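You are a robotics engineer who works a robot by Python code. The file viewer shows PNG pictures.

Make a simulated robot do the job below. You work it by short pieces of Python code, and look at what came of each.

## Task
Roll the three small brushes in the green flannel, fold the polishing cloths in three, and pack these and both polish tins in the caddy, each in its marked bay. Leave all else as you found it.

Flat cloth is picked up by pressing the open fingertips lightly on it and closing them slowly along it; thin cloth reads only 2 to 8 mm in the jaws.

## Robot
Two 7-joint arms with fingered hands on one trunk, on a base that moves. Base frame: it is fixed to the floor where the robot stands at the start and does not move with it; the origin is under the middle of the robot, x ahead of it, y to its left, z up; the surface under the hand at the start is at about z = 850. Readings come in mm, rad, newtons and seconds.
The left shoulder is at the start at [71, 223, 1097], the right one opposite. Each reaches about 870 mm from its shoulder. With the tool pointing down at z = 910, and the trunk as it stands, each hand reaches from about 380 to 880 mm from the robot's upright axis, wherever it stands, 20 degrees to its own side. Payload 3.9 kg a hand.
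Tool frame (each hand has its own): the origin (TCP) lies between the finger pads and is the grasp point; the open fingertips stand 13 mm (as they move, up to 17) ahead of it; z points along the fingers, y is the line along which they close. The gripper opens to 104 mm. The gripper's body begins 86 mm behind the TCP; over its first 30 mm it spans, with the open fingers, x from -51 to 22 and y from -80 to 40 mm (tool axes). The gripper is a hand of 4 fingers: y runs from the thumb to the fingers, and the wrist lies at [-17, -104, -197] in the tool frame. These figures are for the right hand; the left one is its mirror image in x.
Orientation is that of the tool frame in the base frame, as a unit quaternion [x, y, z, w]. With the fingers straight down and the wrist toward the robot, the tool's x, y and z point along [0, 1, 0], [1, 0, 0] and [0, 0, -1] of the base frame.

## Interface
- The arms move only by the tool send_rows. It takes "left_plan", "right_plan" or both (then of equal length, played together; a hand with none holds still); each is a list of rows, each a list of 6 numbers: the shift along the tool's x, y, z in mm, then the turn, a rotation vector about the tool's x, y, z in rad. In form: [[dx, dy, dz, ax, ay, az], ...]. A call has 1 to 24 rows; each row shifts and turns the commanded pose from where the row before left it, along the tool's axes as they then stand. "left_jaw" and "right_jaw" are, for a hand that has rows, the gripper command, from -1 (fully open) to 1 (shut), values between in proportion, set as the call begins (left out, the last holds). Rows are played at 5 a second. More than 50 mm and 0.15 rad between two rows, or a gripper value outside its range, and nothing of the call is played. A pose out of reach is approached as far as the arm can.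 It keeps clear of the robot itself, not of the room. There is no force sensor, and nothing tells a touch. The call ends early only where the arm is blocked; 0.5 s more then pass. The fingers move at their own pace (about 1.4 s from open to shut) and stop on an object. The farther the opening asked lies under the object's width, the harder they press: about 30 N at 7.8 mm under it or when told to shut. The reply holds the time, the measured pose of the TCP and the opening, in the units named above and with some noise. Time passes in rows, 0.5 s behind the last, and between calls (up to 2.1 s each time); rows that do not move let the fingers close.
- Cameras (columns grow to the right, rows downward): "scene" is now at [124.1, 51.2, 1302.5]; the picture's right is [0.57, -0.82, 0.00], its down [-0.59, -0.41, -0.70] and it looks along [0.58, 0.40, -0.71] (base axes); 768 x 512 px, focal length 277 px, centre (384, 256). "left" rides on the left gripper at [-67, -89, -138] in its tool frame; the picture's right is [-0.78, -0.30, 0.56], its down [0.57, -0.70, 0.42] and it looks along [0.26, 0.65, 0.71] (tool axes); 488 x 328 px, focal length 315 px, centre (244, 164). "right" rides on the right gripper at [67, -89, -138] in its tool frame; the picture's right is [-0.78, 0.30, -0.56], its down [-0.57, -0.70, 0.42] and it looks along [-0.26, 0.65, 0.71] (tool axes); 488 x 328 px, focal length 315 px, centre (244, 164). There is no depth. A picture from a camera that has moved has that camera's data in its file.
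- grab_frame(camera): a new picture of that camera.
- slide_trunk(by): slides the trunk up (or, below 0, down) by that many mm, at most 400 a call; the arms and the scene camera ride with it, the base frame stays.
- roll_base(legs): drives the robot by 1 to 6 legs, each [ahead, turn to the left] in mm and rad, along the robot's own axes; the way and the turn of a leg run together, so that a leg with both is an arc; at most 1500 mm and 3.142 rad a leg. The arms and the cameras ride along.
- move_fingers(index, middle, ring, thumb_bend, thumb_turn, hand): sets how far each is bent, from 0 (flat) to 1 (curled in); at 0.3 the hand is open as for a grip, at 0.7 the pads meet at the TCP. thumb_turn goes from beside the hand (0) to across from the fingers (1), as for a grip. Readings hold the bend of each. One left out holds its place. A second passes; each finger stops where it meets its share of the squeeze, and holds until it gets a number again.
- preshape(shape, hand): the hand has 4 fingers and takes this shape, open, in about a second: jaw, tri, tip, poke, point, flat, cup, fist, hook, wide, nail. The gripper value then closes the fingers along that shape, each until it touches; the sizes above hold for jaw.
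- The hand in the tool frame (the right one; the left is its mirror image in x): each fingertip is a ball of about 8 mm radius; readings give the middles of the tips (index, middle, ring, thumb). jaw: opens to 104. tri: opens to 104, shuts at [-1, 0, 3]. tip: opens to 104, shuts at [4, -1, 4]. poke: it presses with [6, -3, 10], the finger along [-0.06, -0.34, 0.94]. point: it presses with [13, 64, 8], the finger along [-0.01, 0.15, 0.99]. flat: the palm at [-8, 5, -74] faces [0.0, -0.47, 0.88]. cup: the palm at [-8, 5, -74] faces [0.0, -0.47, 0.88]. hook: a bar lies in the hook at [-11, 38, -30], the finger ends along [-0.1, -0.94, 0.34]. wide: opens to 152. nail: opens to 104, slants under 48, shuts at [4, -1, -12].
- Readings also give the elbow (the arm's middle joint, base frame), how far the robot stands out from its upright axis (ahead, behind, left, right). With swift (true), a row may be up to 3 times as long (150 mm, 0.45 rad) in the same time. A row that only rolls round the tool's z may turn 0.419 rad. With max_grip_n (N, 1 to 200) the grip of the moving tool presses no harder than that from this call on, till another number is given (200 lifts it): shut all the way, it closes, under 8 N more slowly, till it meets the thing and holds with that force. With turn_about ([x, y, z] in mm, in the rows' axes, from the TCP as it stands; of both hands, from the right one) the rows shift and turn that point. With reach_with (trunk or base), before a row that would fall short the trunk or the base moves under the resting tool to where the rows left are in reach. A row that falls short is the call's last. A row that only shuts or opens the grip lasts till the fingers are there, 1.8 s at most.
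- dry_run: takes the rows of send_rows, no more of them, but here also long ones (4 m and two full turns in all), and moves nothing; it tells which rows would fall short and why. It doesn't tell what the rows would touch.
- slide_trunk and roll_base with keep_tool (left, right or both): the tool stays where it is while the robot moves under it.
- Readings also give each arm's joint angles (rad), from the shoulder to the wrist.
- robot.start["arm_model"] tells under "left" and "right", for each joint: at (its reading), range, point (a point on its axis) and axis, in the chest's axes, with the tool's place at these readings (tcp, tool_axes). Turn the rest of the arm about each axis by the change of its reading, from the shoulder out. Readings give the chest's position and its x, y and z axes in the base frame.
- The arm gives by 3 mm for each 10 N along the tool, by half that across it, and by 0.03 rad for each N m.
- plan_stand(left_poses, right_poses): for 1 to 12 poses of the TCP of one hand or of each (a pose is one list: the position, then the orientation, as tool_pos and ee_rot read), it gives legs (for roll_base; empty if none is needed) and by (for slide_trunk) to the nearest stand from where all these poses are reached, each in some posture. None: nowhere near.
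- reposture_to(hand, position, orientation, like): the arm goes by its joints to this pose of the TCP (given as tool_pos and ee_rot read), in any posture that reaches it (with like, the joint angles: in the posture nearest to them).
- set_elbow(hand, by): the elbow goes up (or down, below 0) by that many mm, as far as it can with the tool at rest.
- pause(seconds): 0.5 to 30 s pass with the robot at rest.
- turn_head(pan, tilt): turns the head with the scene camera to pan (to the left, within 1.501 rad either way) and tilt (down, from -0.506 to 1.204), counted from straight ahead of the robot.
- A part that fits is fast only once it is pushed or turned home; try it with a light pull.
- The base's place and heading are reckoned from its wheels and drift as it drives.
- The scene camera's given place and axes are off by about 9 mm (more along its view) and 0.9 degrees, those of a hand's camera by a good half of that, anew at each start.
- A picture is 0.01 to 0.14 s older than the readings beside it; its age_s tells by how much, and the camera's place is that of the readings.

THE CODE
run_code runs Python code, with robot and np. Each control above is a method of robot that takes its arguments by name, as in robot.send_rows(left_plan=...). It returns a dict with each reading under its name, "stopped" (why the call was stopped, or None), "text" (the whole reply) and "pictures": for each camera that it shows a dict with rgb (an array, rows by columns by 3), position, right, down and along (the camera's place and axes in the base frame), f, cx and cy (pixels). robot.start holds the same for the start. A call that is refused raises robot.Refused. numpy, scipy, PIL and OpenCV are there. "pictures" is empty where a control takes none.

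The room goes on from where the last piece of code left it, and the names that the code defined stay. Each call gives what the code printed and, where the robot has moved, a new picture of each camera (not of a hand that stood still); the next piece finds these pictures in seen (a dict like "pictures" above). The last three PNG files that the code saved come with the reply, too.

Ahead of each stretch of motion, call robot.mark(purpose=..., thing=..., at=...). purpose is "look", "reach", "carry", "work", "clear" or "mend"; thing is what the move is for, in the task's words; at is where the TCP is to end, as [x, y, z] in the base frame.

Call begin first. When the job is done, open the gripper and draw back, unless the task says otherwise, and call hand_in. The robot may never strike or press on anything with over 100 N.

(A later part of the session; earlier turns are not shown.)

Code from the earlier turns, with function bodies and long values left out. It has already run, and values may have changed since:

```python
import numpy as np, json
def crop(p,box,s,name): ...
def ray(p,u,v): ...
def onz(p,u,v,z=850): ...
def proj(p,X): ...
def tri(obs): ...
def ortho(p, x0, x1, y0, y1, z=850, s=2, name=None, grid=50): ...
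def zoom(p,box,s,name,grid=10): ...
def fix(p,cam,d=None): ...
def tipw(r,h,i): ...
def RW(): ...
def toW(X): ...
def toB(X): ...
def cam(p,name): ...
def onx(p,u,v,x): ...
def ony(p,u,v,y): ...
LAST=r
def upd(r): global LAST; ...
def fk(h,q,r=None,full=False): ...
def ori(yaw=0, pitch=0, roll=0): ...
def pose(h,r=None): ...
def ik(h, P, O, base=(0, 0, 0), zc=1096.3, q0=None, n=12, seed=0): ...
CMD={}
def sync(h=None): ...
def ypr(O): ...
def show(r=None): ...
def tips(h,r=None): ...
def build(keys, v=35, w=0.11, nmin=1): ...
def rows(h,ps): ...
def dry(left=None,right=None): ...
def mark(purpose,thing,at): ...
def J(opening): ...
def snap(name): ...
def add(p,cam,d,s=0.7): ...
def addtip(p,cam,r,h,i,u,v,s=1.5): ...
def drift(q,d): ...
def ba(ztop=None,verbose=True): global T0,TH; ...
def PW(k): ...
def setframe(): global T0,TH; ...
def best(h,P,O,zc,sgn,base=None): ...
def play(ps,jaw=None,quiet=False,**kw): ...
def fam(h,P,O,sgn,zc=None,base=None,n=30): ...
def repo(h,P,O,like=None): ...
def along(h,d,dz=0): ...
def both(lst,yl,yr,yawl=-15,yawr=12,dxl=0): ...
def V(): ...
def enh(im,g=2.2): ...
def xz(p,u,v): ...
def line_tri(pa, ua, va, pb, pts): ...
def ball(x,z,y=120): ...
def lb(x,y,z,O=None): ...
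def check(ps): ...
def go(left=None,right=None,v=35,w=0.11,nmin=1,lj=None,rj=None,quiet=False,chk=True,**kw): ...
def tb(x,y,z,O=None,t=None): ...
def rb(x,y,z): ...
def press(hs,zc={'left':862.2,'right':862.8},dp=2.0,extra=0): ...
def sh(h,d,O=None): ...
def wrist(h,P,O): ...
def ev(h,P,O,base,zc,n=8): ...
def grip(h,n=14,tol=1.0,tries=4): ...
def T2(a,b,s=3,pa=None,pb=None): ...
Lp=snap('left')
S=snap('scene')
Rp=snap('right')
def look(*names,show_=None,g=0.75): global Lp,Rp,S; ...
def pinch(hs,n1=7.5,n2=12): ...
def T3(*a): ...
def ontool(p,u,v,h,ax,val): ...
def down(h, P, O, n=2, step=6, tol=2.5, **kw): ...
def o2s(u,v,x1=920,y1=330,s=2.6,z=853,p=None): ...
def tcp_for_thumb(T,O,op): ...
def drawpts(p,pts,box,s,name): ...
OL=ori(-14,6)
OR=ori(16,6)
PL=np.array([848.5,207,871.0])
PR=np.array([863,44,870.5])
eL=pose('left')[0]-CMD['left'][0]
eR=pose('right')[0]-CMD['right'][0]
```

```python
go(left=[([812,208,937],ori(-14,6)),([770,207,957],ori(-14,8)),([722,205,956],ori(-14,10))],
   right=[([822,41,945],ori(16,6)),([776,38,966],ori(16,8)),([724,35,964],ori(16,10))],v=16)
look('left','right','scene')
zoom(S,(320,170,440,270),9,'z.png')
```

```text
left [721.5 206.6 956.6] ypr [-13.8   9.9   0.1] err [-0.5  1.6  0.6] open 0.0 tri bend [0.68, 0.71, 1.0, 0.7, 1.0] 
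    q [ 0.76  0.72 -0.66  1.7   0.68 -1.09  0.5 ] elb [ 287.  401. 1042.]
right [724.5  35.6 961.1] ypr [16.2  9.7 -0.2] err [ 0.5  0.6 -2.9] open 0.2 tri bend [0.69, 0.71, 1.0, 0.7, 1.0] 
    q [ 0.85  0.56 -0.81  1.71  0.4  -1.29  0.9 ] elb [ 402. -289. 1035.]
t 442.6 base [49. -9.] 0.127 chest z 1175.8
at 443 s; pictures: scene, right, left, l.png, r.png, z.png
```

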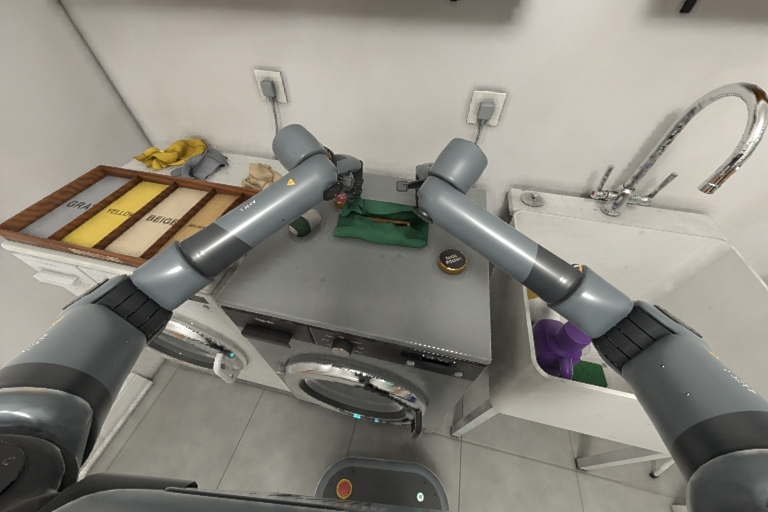

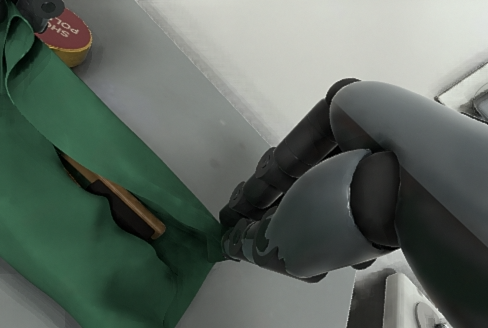

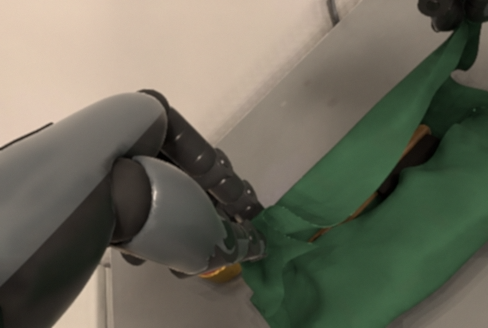

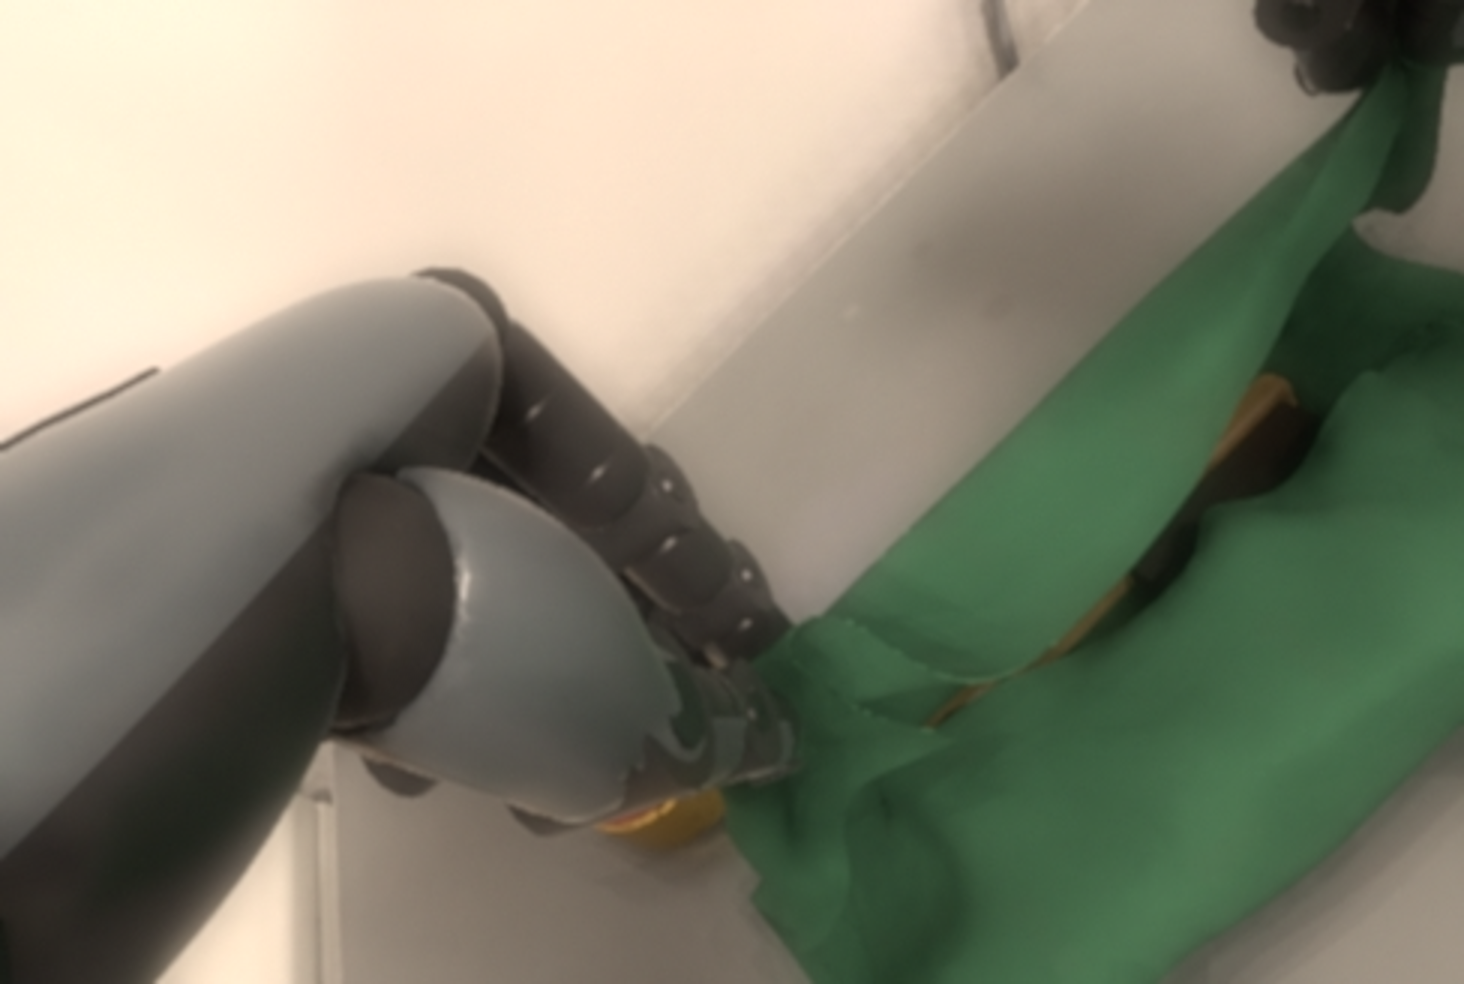

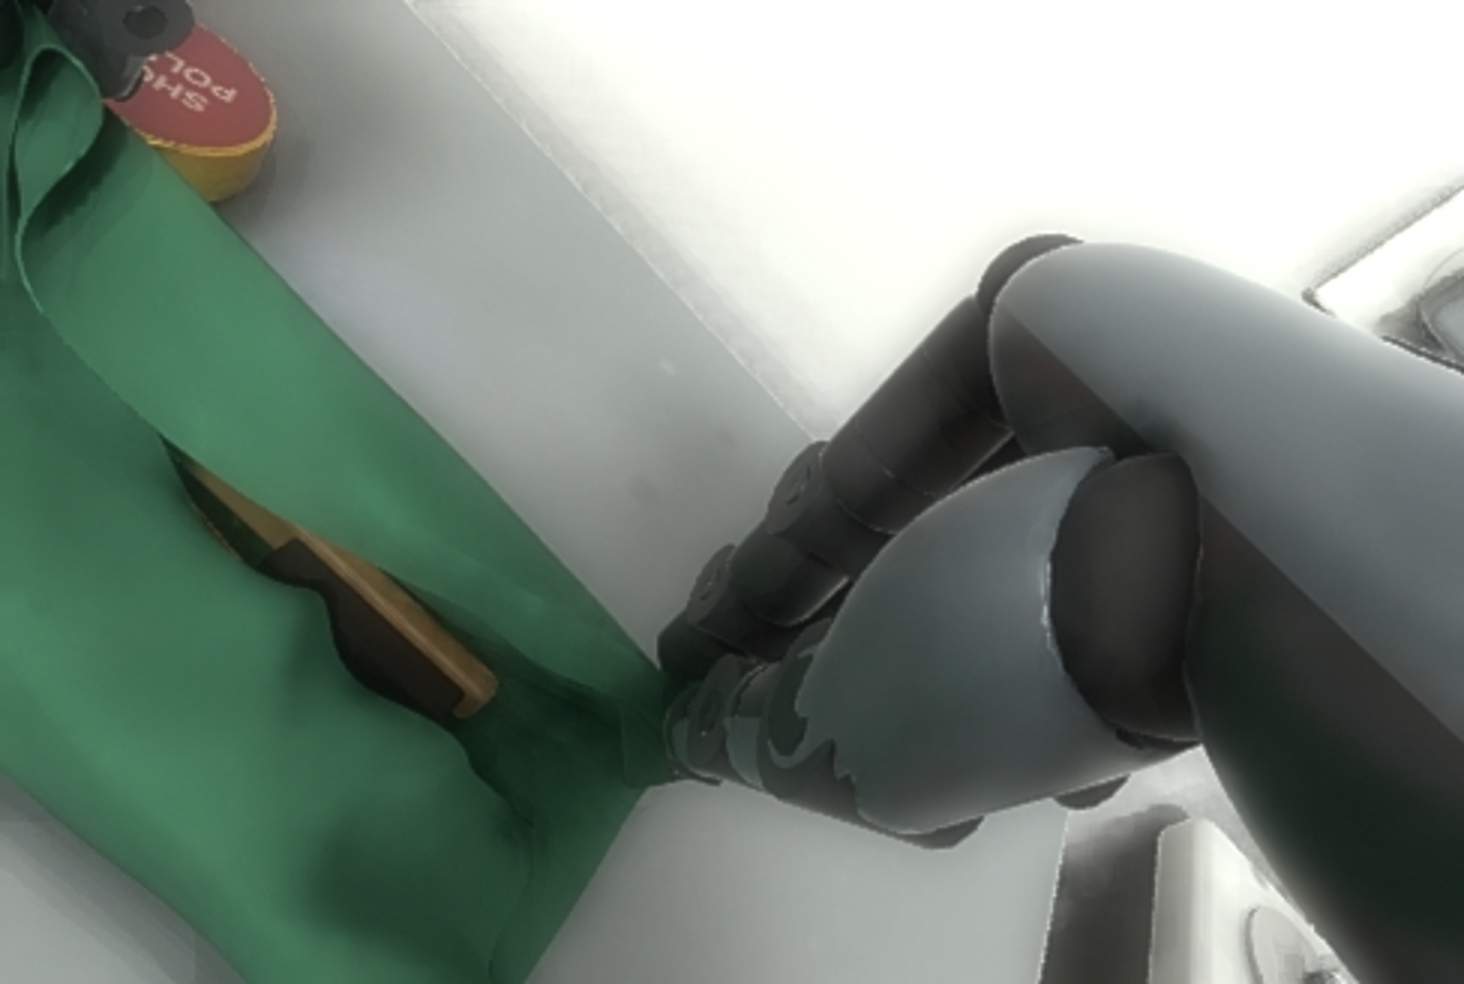

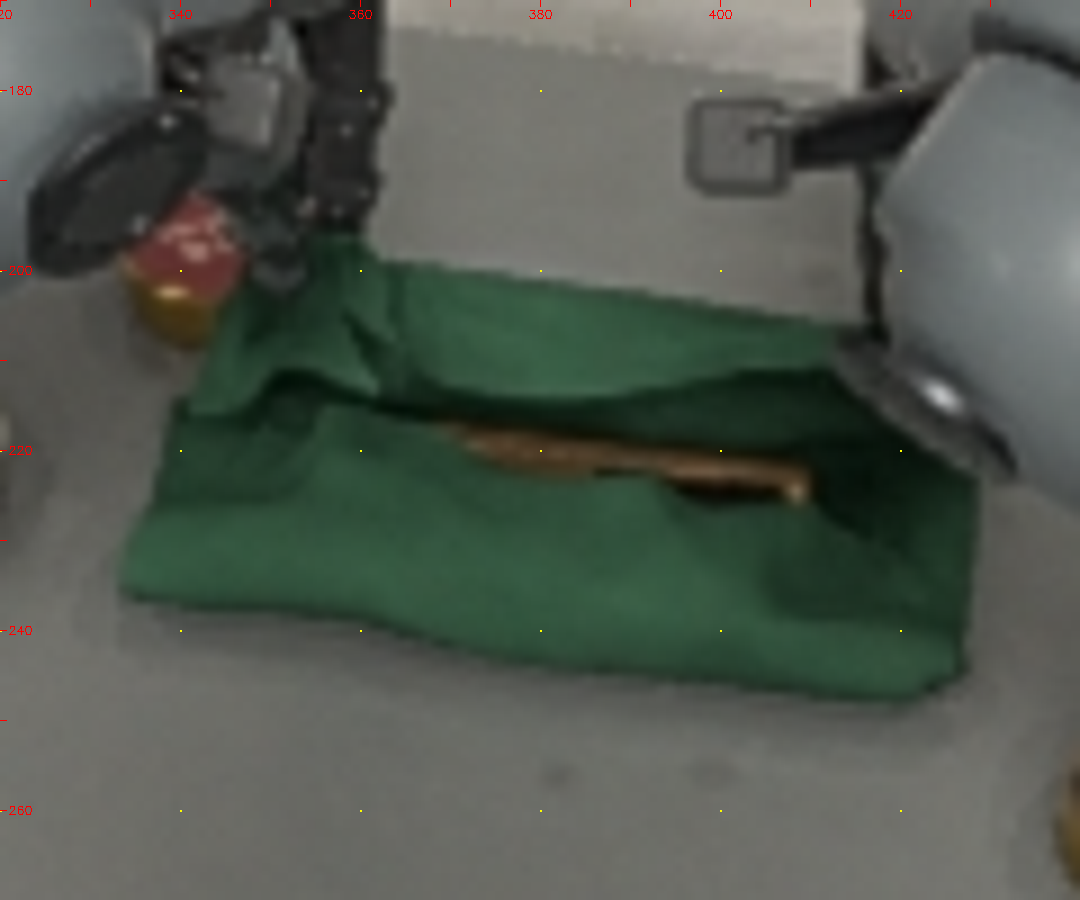

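```python
go(left=[([692,203,944],ori(-14,10)),([668,202,927],ori(-14,8))],
   right=[([690,33,951],ori(16,10)),([661,31,931],ori(16,8))],v=12)
look('left','right','scene')
zoom(S,(320,180,440,280),9,'z.png')
```

```text
left [668.8 204.1 927.4] ypr [-14.1   7.8   0.2] err [0.8 2.1 0.4] open 0.0 tri bend [0.68, 0.71, 1.0, 0.7, 1.0] 
    q [ 0.62  0.8  -0.66  1.88  0.63 -1.11  0.57] elb [ 249.  420. 1025.]
right [661.3  32.4 929.2] ypr [16.   8.1  0.1] err [ 0.3  1.4 -1.8] open 0.2 tri bend [0.69, 0.71, 1.0, 0.7, 1.0] 
    q [ 0.7   0.6  -0.84  1.91  0.31 -1.36  0.97] elb [ 371. -310. 1005.]
t 444.8 base [49. -9.] 0.127 chest z 1176.6
at 445 s; pictures: scene, right, left, l.png, r.png, z.png
```

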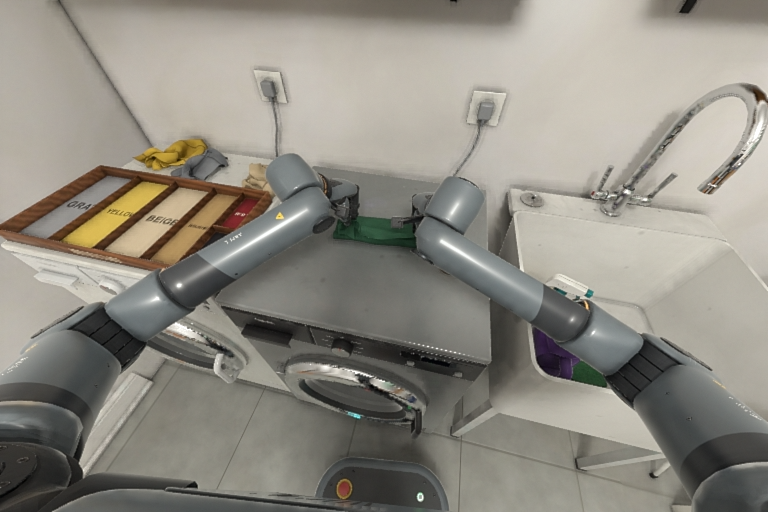

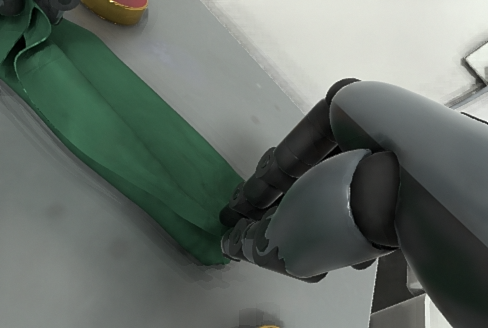

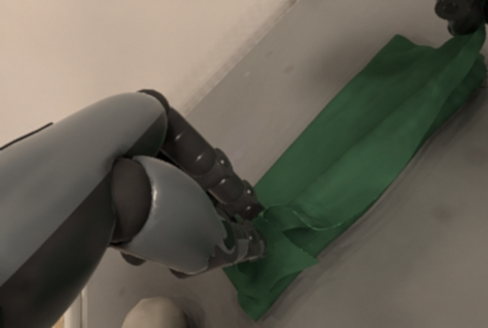

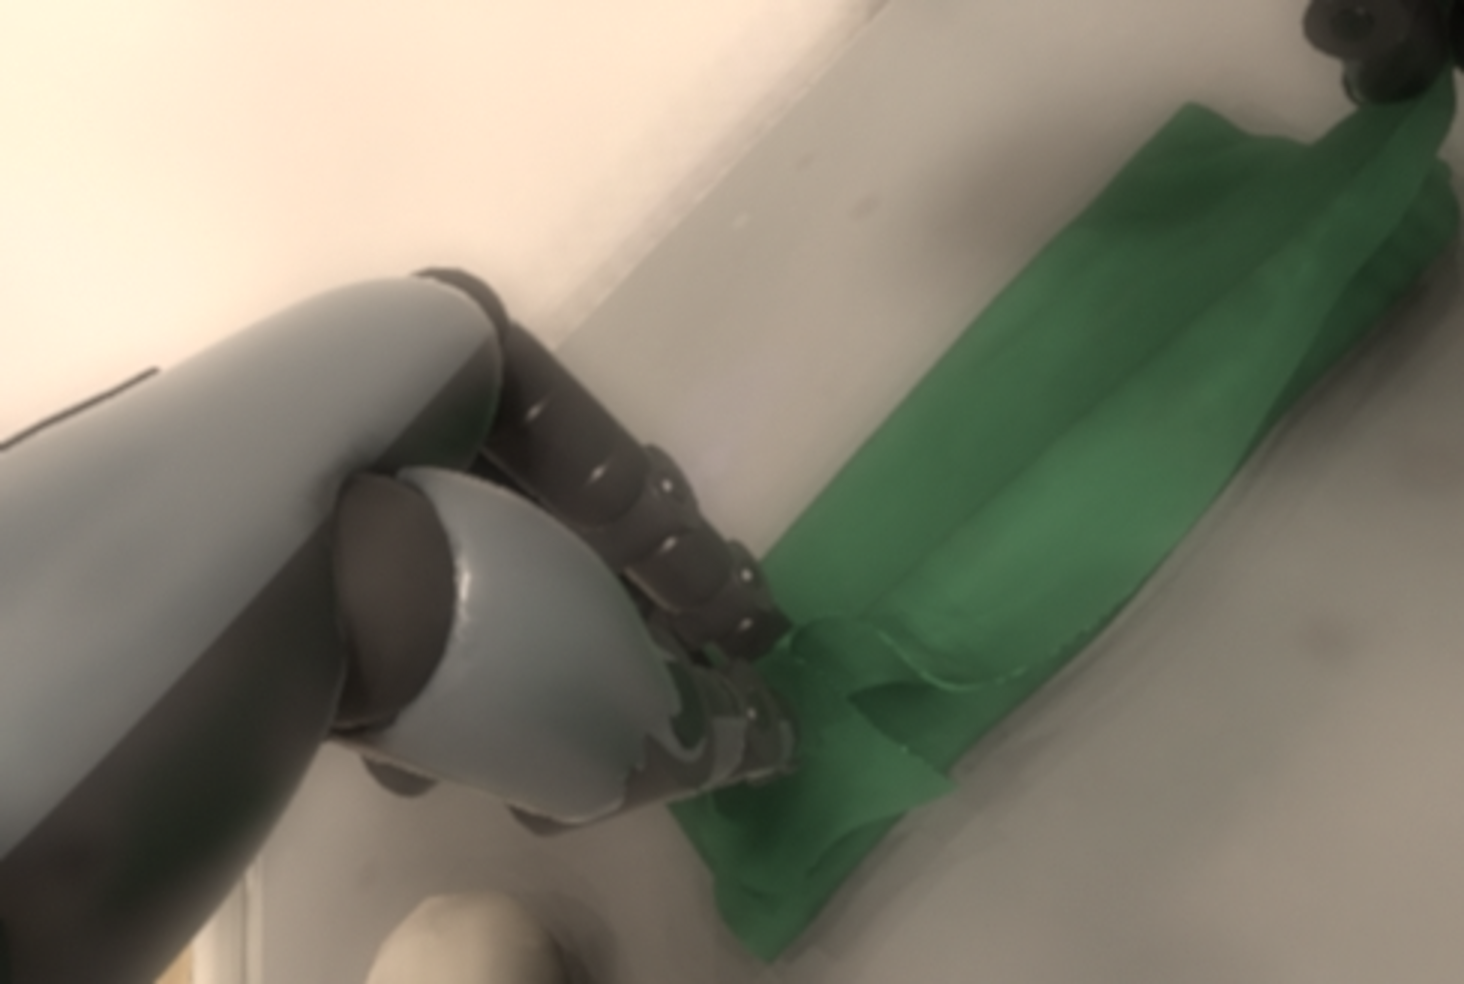

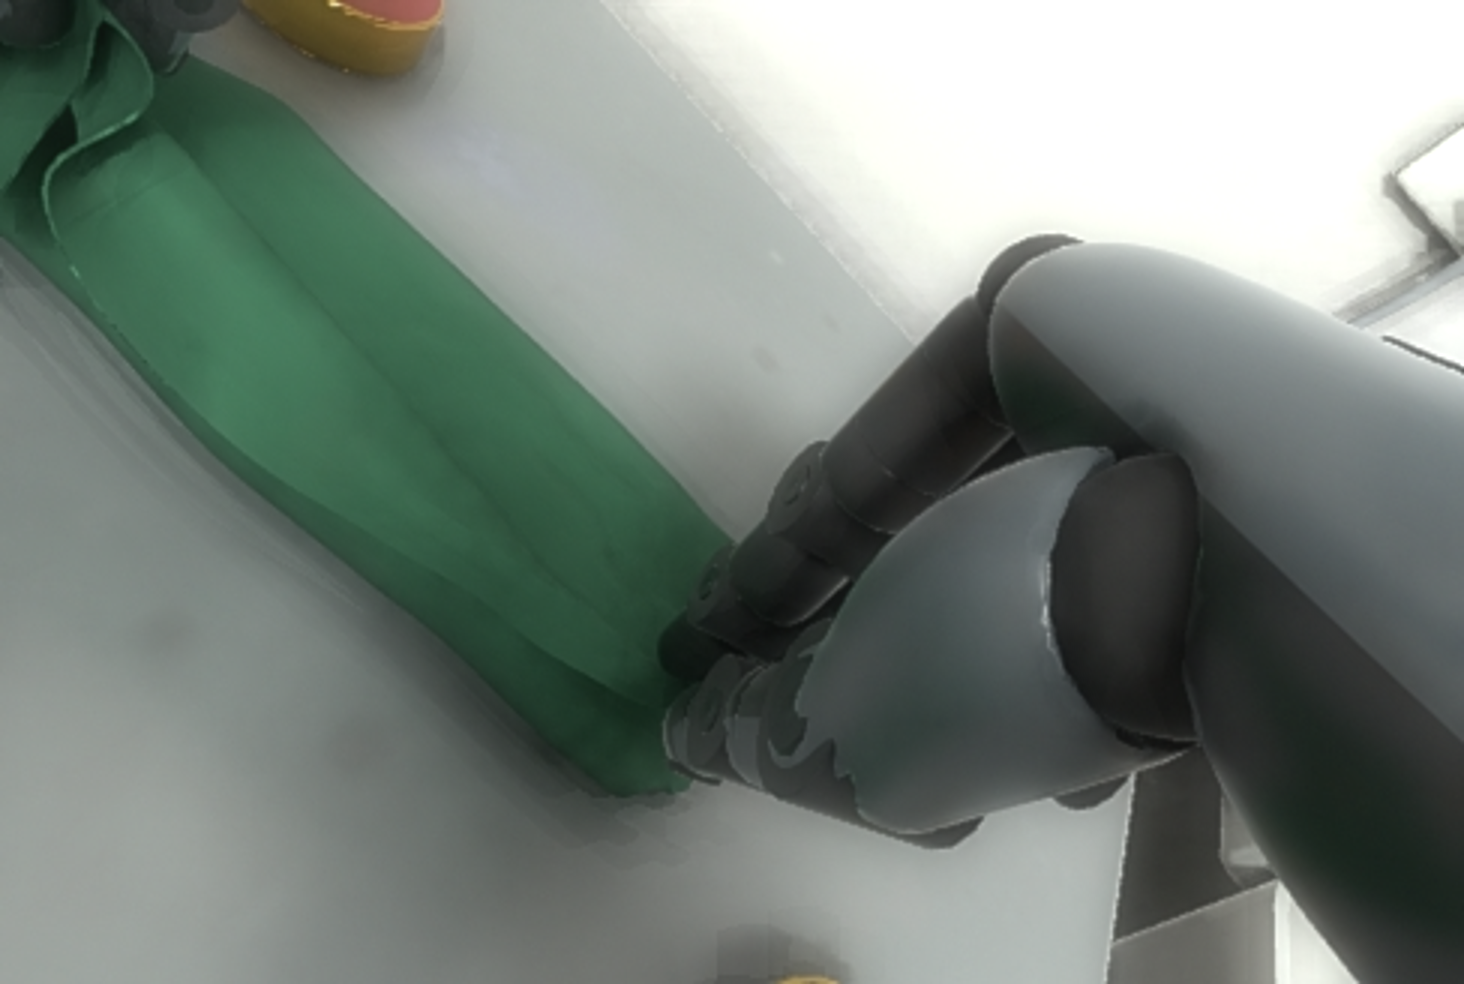

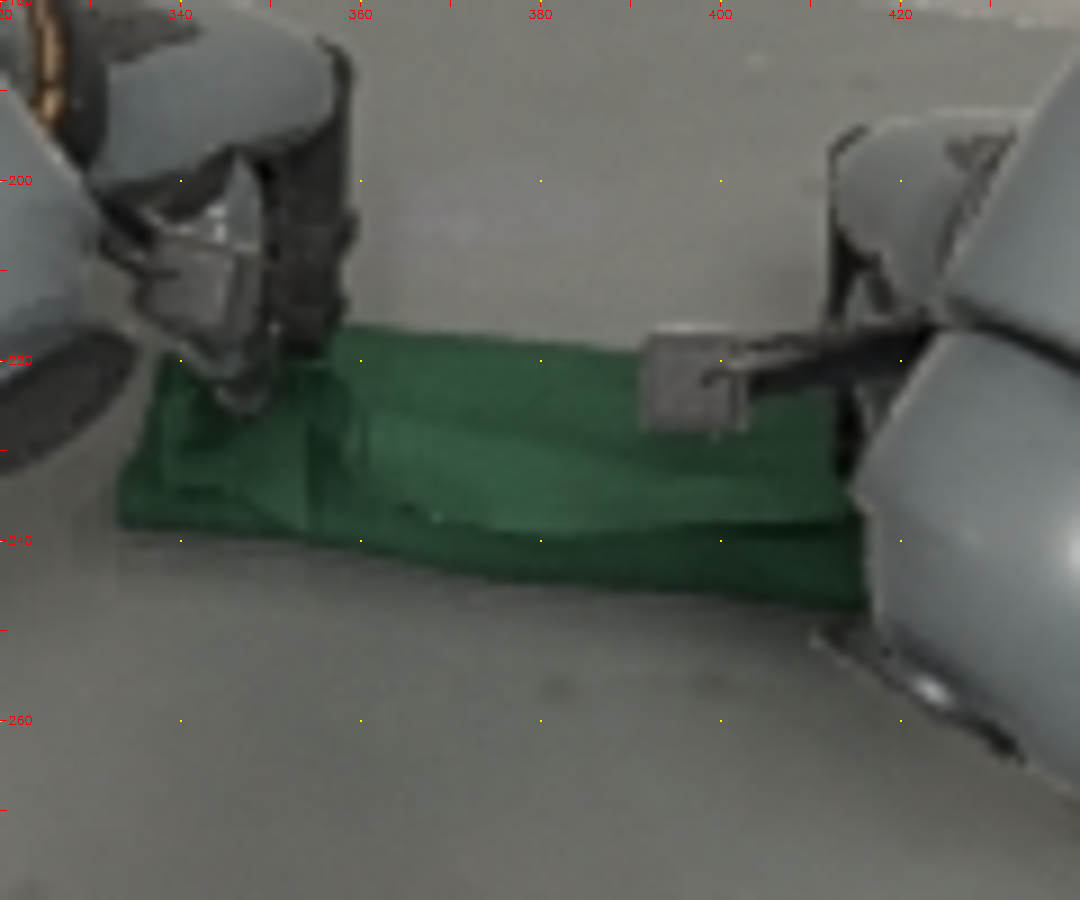

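```python
def meas():
    out=[]
    return out
print('before: far',onz(Rp,520/3,322/3,868).round(1),onz(Lp,950/3,350/3,868).round(1),'near',onz(Rp,350/3,565/3,860).round(1))
go(left=[([652,201,912],ori(-14,6)),([643,200.5,895],ori(-14,4))],
   right=[([643,30,914],ori(16,6)),([632,29,895],ori(16,4))],v=9)
look('left','right','scene')
ortho(S,560,820,-30,300,z=865,s=3.4,name='o.png',grid=20)
```

```text
before: far [759.  131.9 868. ] [757.  111.4 868. ] near [667.5 103.9 860. ]
left [643.1 201.4 894.2] ypr [-14.    3.9  -0.2] err [ 0.1  0.9 -0.8] open 0.0 tri bend [0.68, 0.71, 1.0, 0.7, 1.0] 
    q [ 0.57  0.8  -0.69  1.92  0.62 -1.14  0.58] elb [ 240.  422. 1015.]
right [633.1  29.6 893. ] ypr [16.2  4.1 -0.2] err [ 1.1  0.6 -2. ] open 0.2 tri bend [0.69, 0.71, 1.0, 0.7, 1.0] 
    q [ 0.65  0.61 -0.89  1.94  0.3  -1.38  1.  ] elb [ 363. -315.  997.]
t 446.7 base [49. -9.] 0.127 chest z 1177.0
at 447 s; pictures: scene, right, left, l.png, r.png, o.png
```

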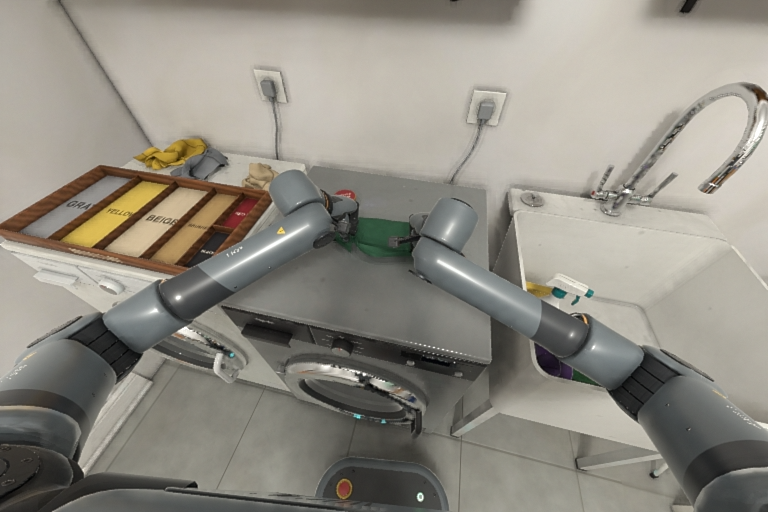

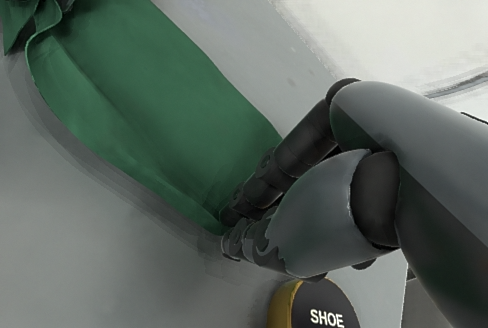

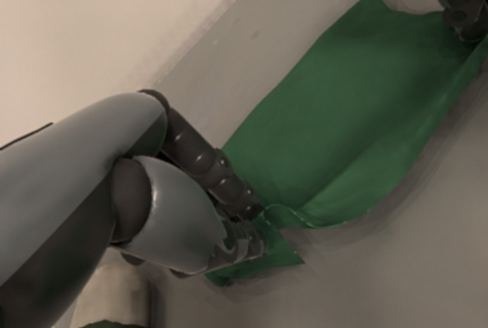

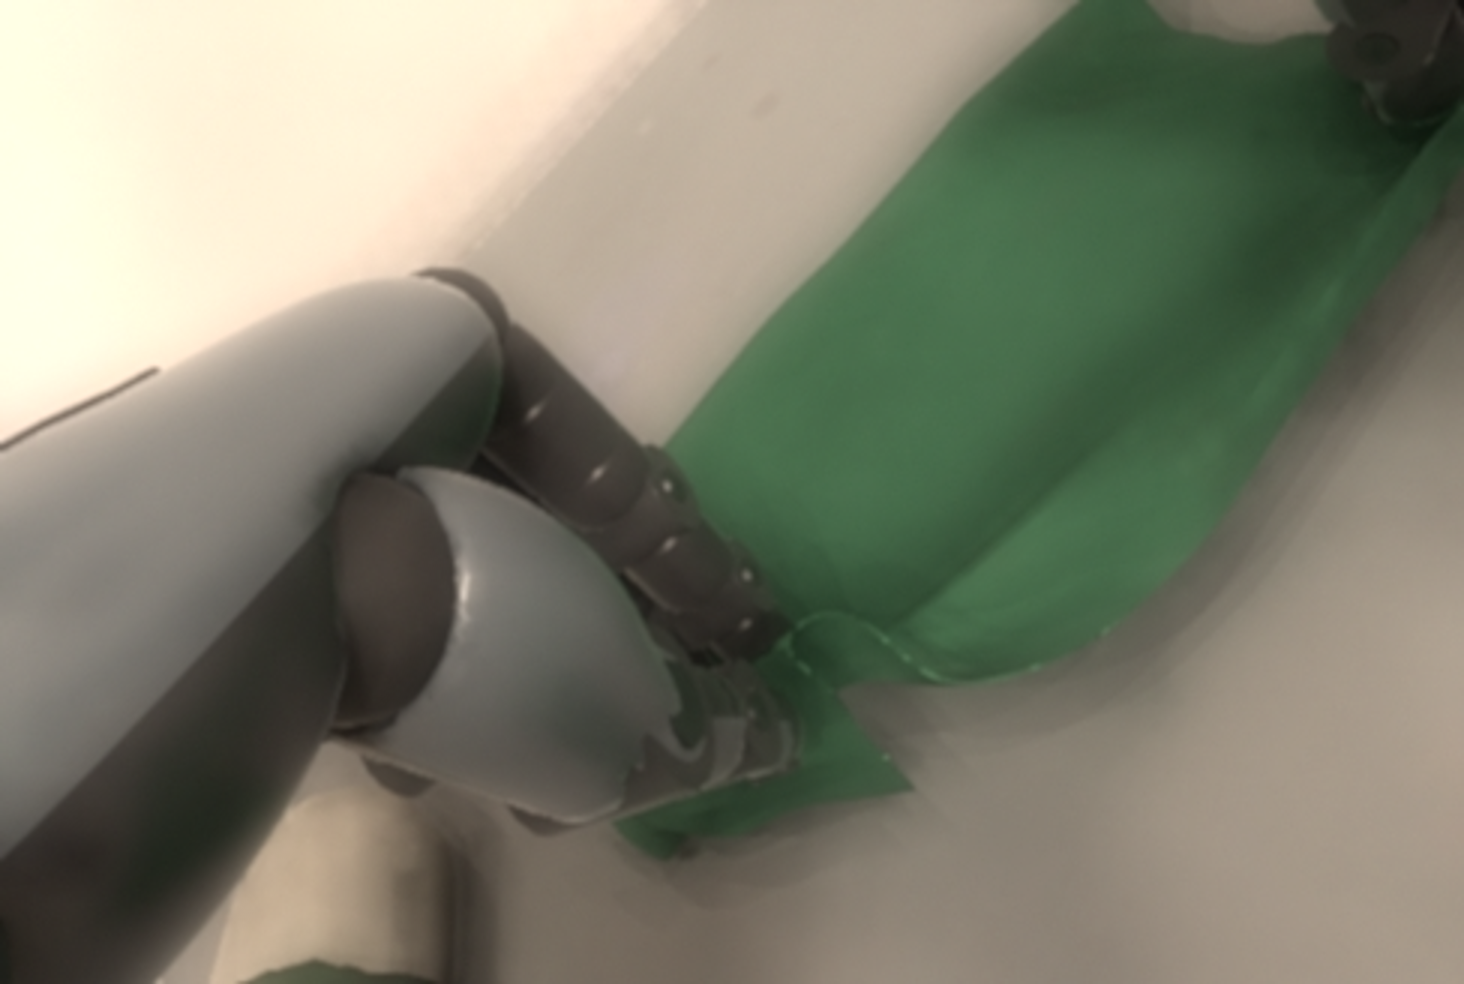

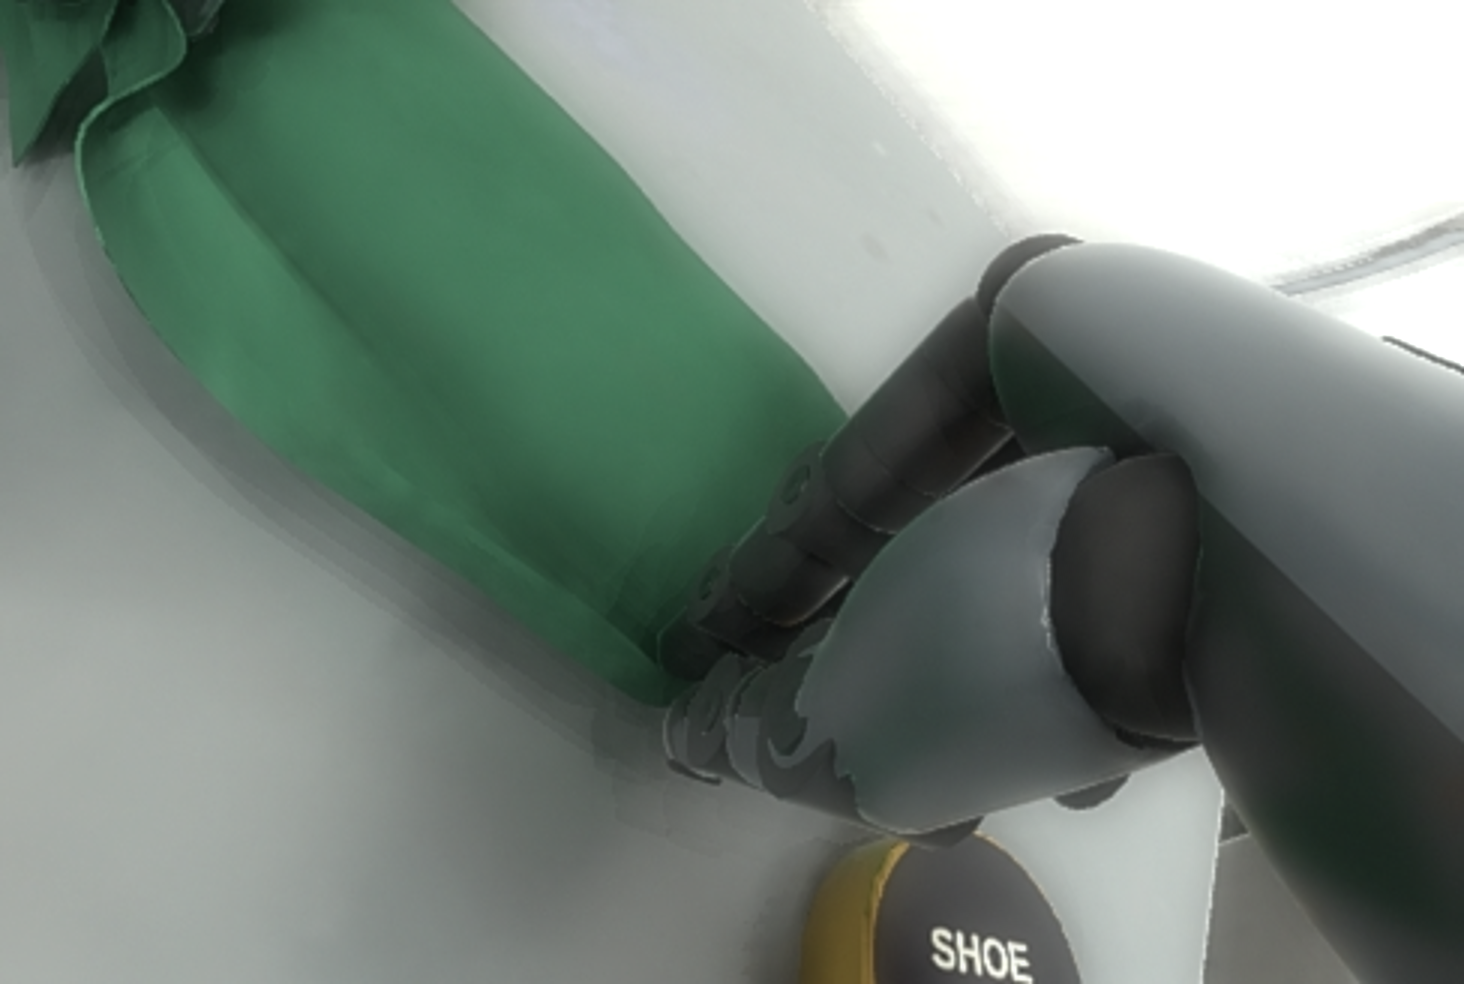

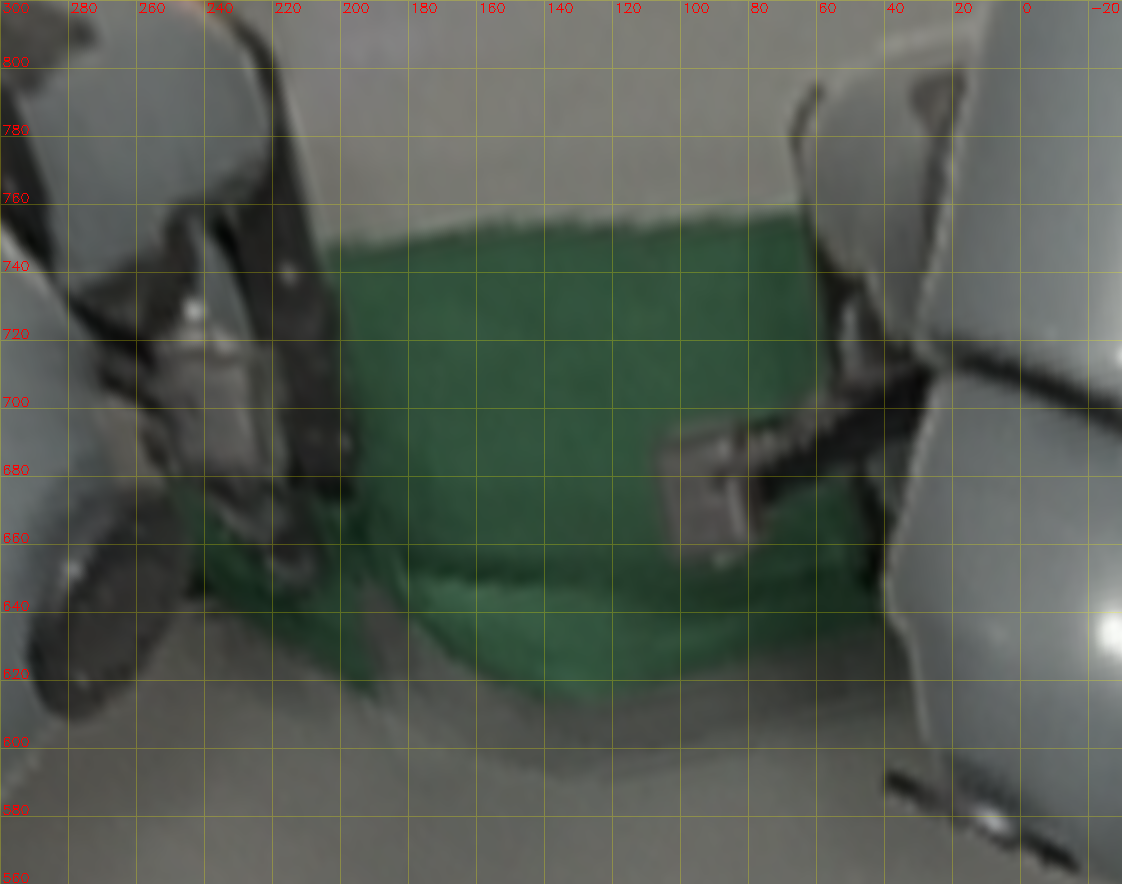

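```python
go(left=[([631,201,886],ori(-14,2))],right=[([613,26,882],ori(16,2))],v=6)
look('left','right','scene')
ortho(S,560,820,-30,300,z=865,s=3.4,name='o.png',grid=20)
```

```text
left [631.2 201.7 886.5] ypr [-14.    1.9  -0.1] err [0.2 0.7 0.5] open 0.0 tri bend [0.68, 0.71, 1.0, 0.7, 1.0] 
    q [ 0.55  0.81 -0.69  1.94  0.63 -1.16  0.59] elb [ 233.  426. 1014.]
right [614.2  27.6 879.2] ypr [16.1  1.9 -0.3] err [ 1.2  1.6 -2.8] open 0.2 tri bend [0.68, 0.71, 1.0, 0.7, 1.0] 
    q [ 0.62  0.61 -0.9   1.98  0.3  -1.41  1.01] elb [ 354. -319.  990.]
t 448.2 base [49. -9.] 0.127 chest z 1177.0
at 448 s; pictures: scene, right, left, l.png, r.png, o.png
```

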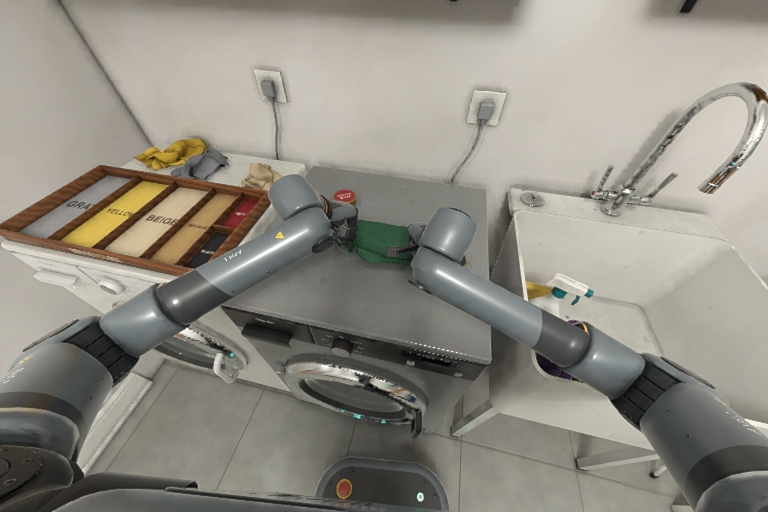

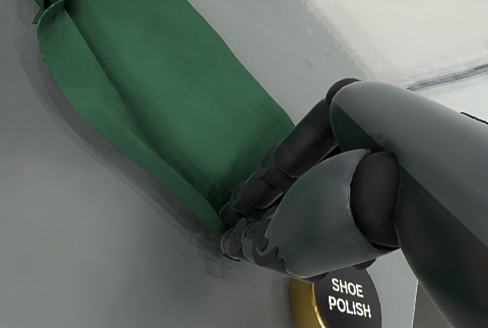

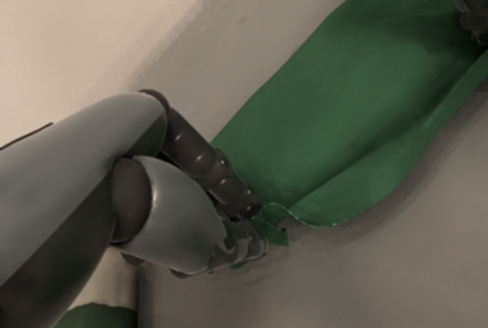

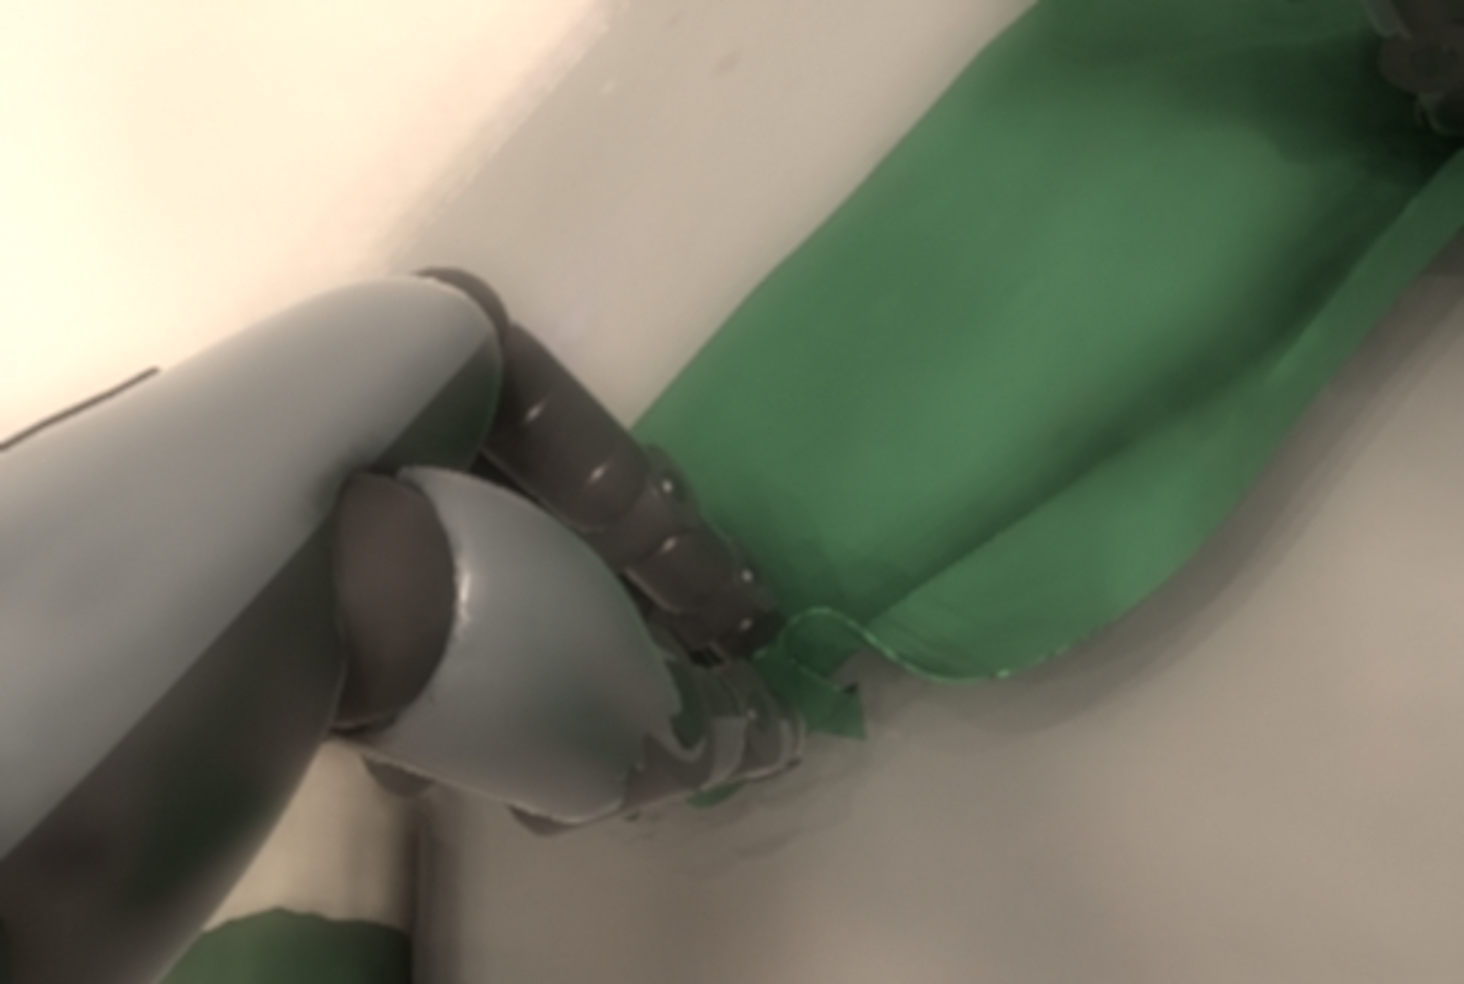

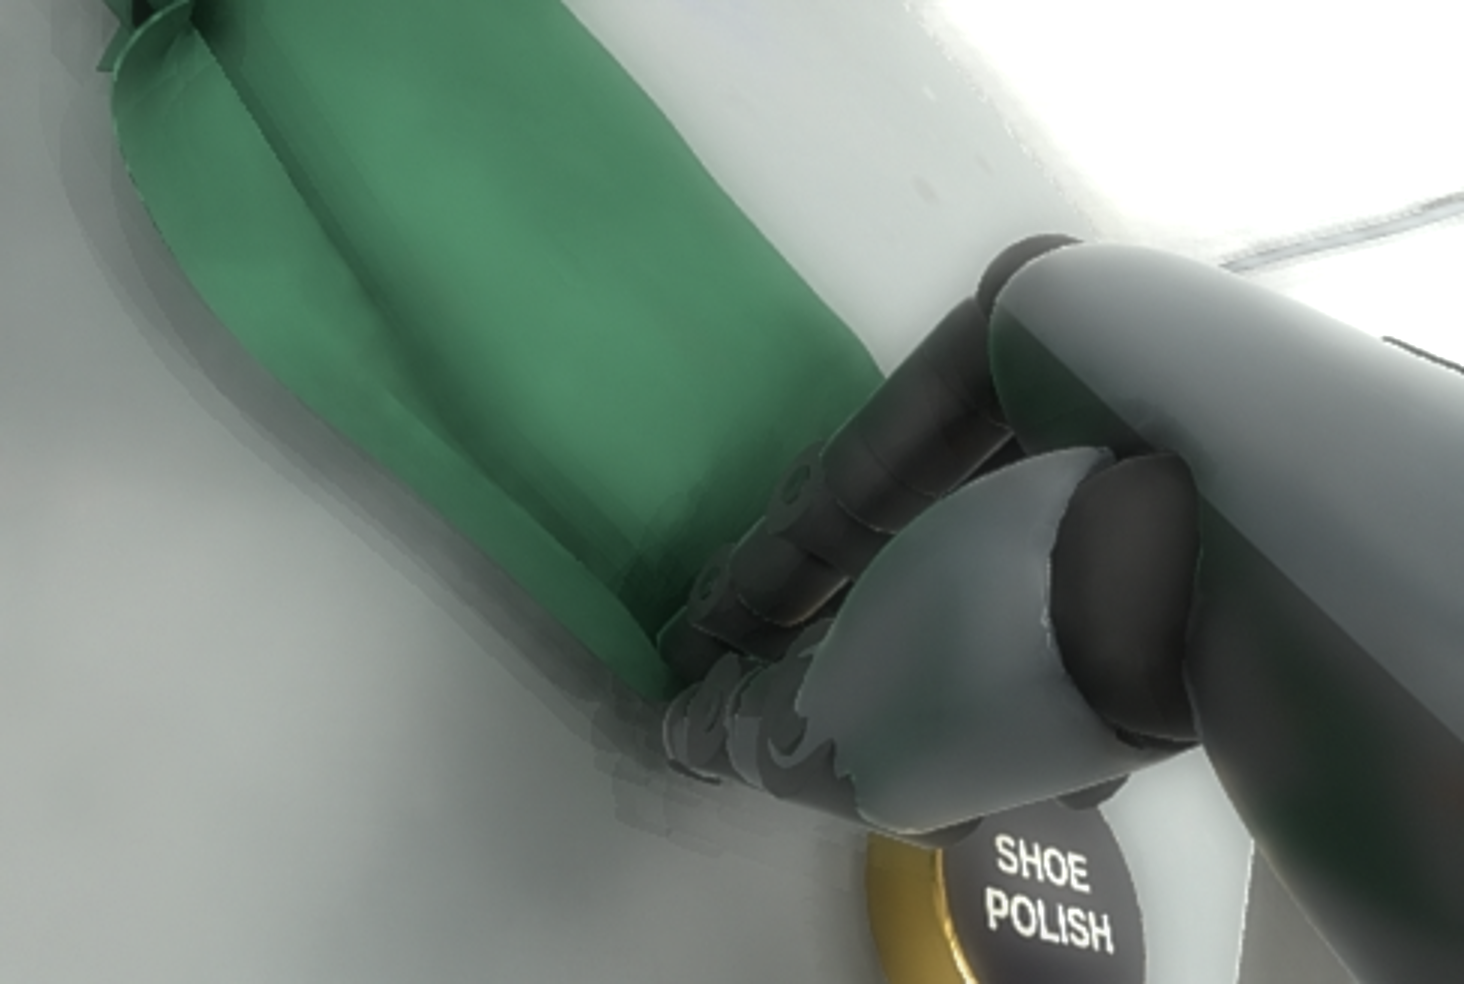

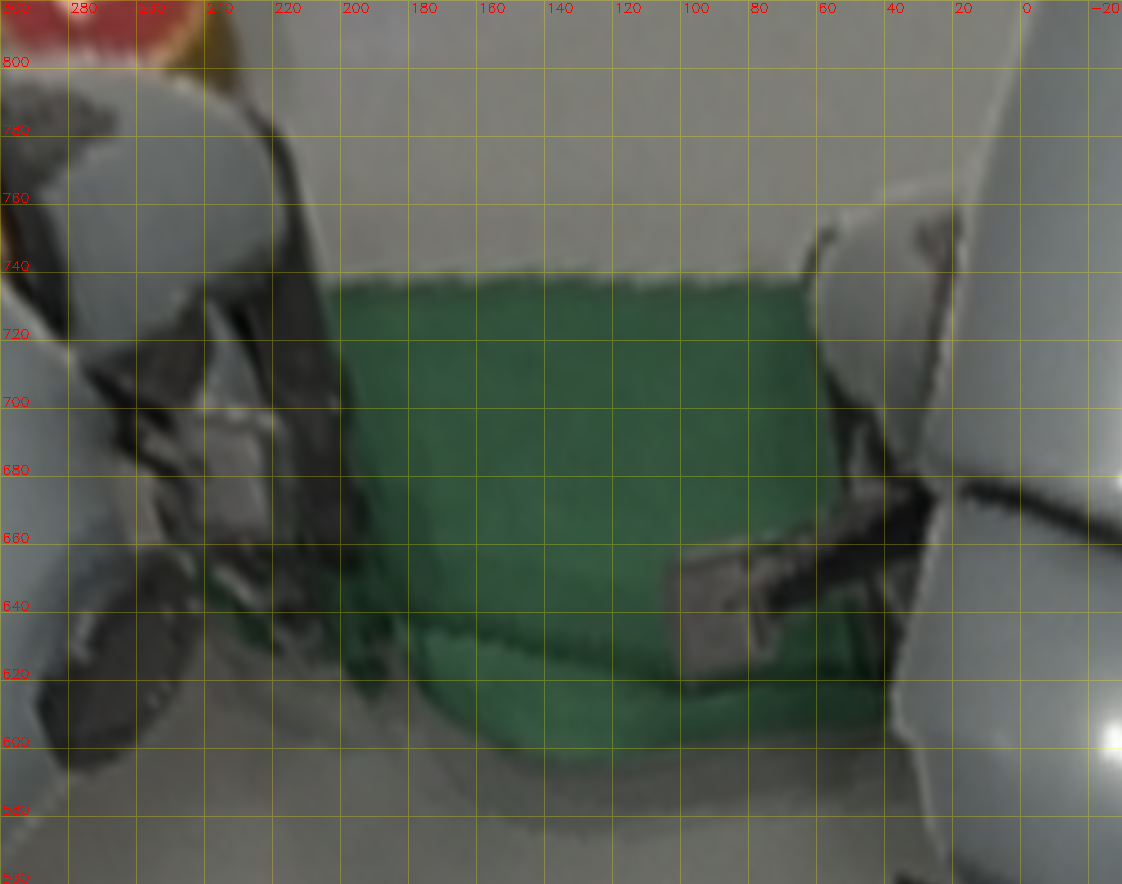

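```python
mark('clear','rolled green flannel',[600,215,950])
go(left=[([622,203,885],ori(-14,2))],right=[([609,25,876],ori(16,2))],lj=J(30),rj=J(30),nmin=2,quiet=True)
go(left=[([618,206,915],ori(-14,2)),([590,262,965],ori(-22,4))],right=[([606,23,908],ori(16,2)),([590,-35,965],ori(28,4))],v=24)
look('left','right','scene')
ortho(S,560,820,-30,300,z=865,s=3.4,name='o.png',grid=20)
```

```text
left [590.9 261.8 964.8] ypr [-21.8   4.1  -0. ] err [ 0.9 -0.2 -0.2] open 32.3 tri bend [0.58, 0.58, 0.95, 0.57, 1.0] 
    q [ 0.44  1.06 -0.41  2.14  0.98 -1.17  0.36] elb [ 186.  475. 1060.]
right [590.6 -32.2 964.4] ypr [28.4  4.1 -0.2] err [ 0.6  2.8 -0.6] open 30.3 tri bend [0.59, 0.58, 0.95, 0.58, 1.0] 
    q [ 0.54  0.85 -0.64  2.27  0.6  -1.4   0.76] elb [ 334. -387. 1026.]
t 450.8 base [49. -9.] 0.127 chest z 1177.0
at 451 s; pictures: scene, right, left, l.png, r.png, o.png
```

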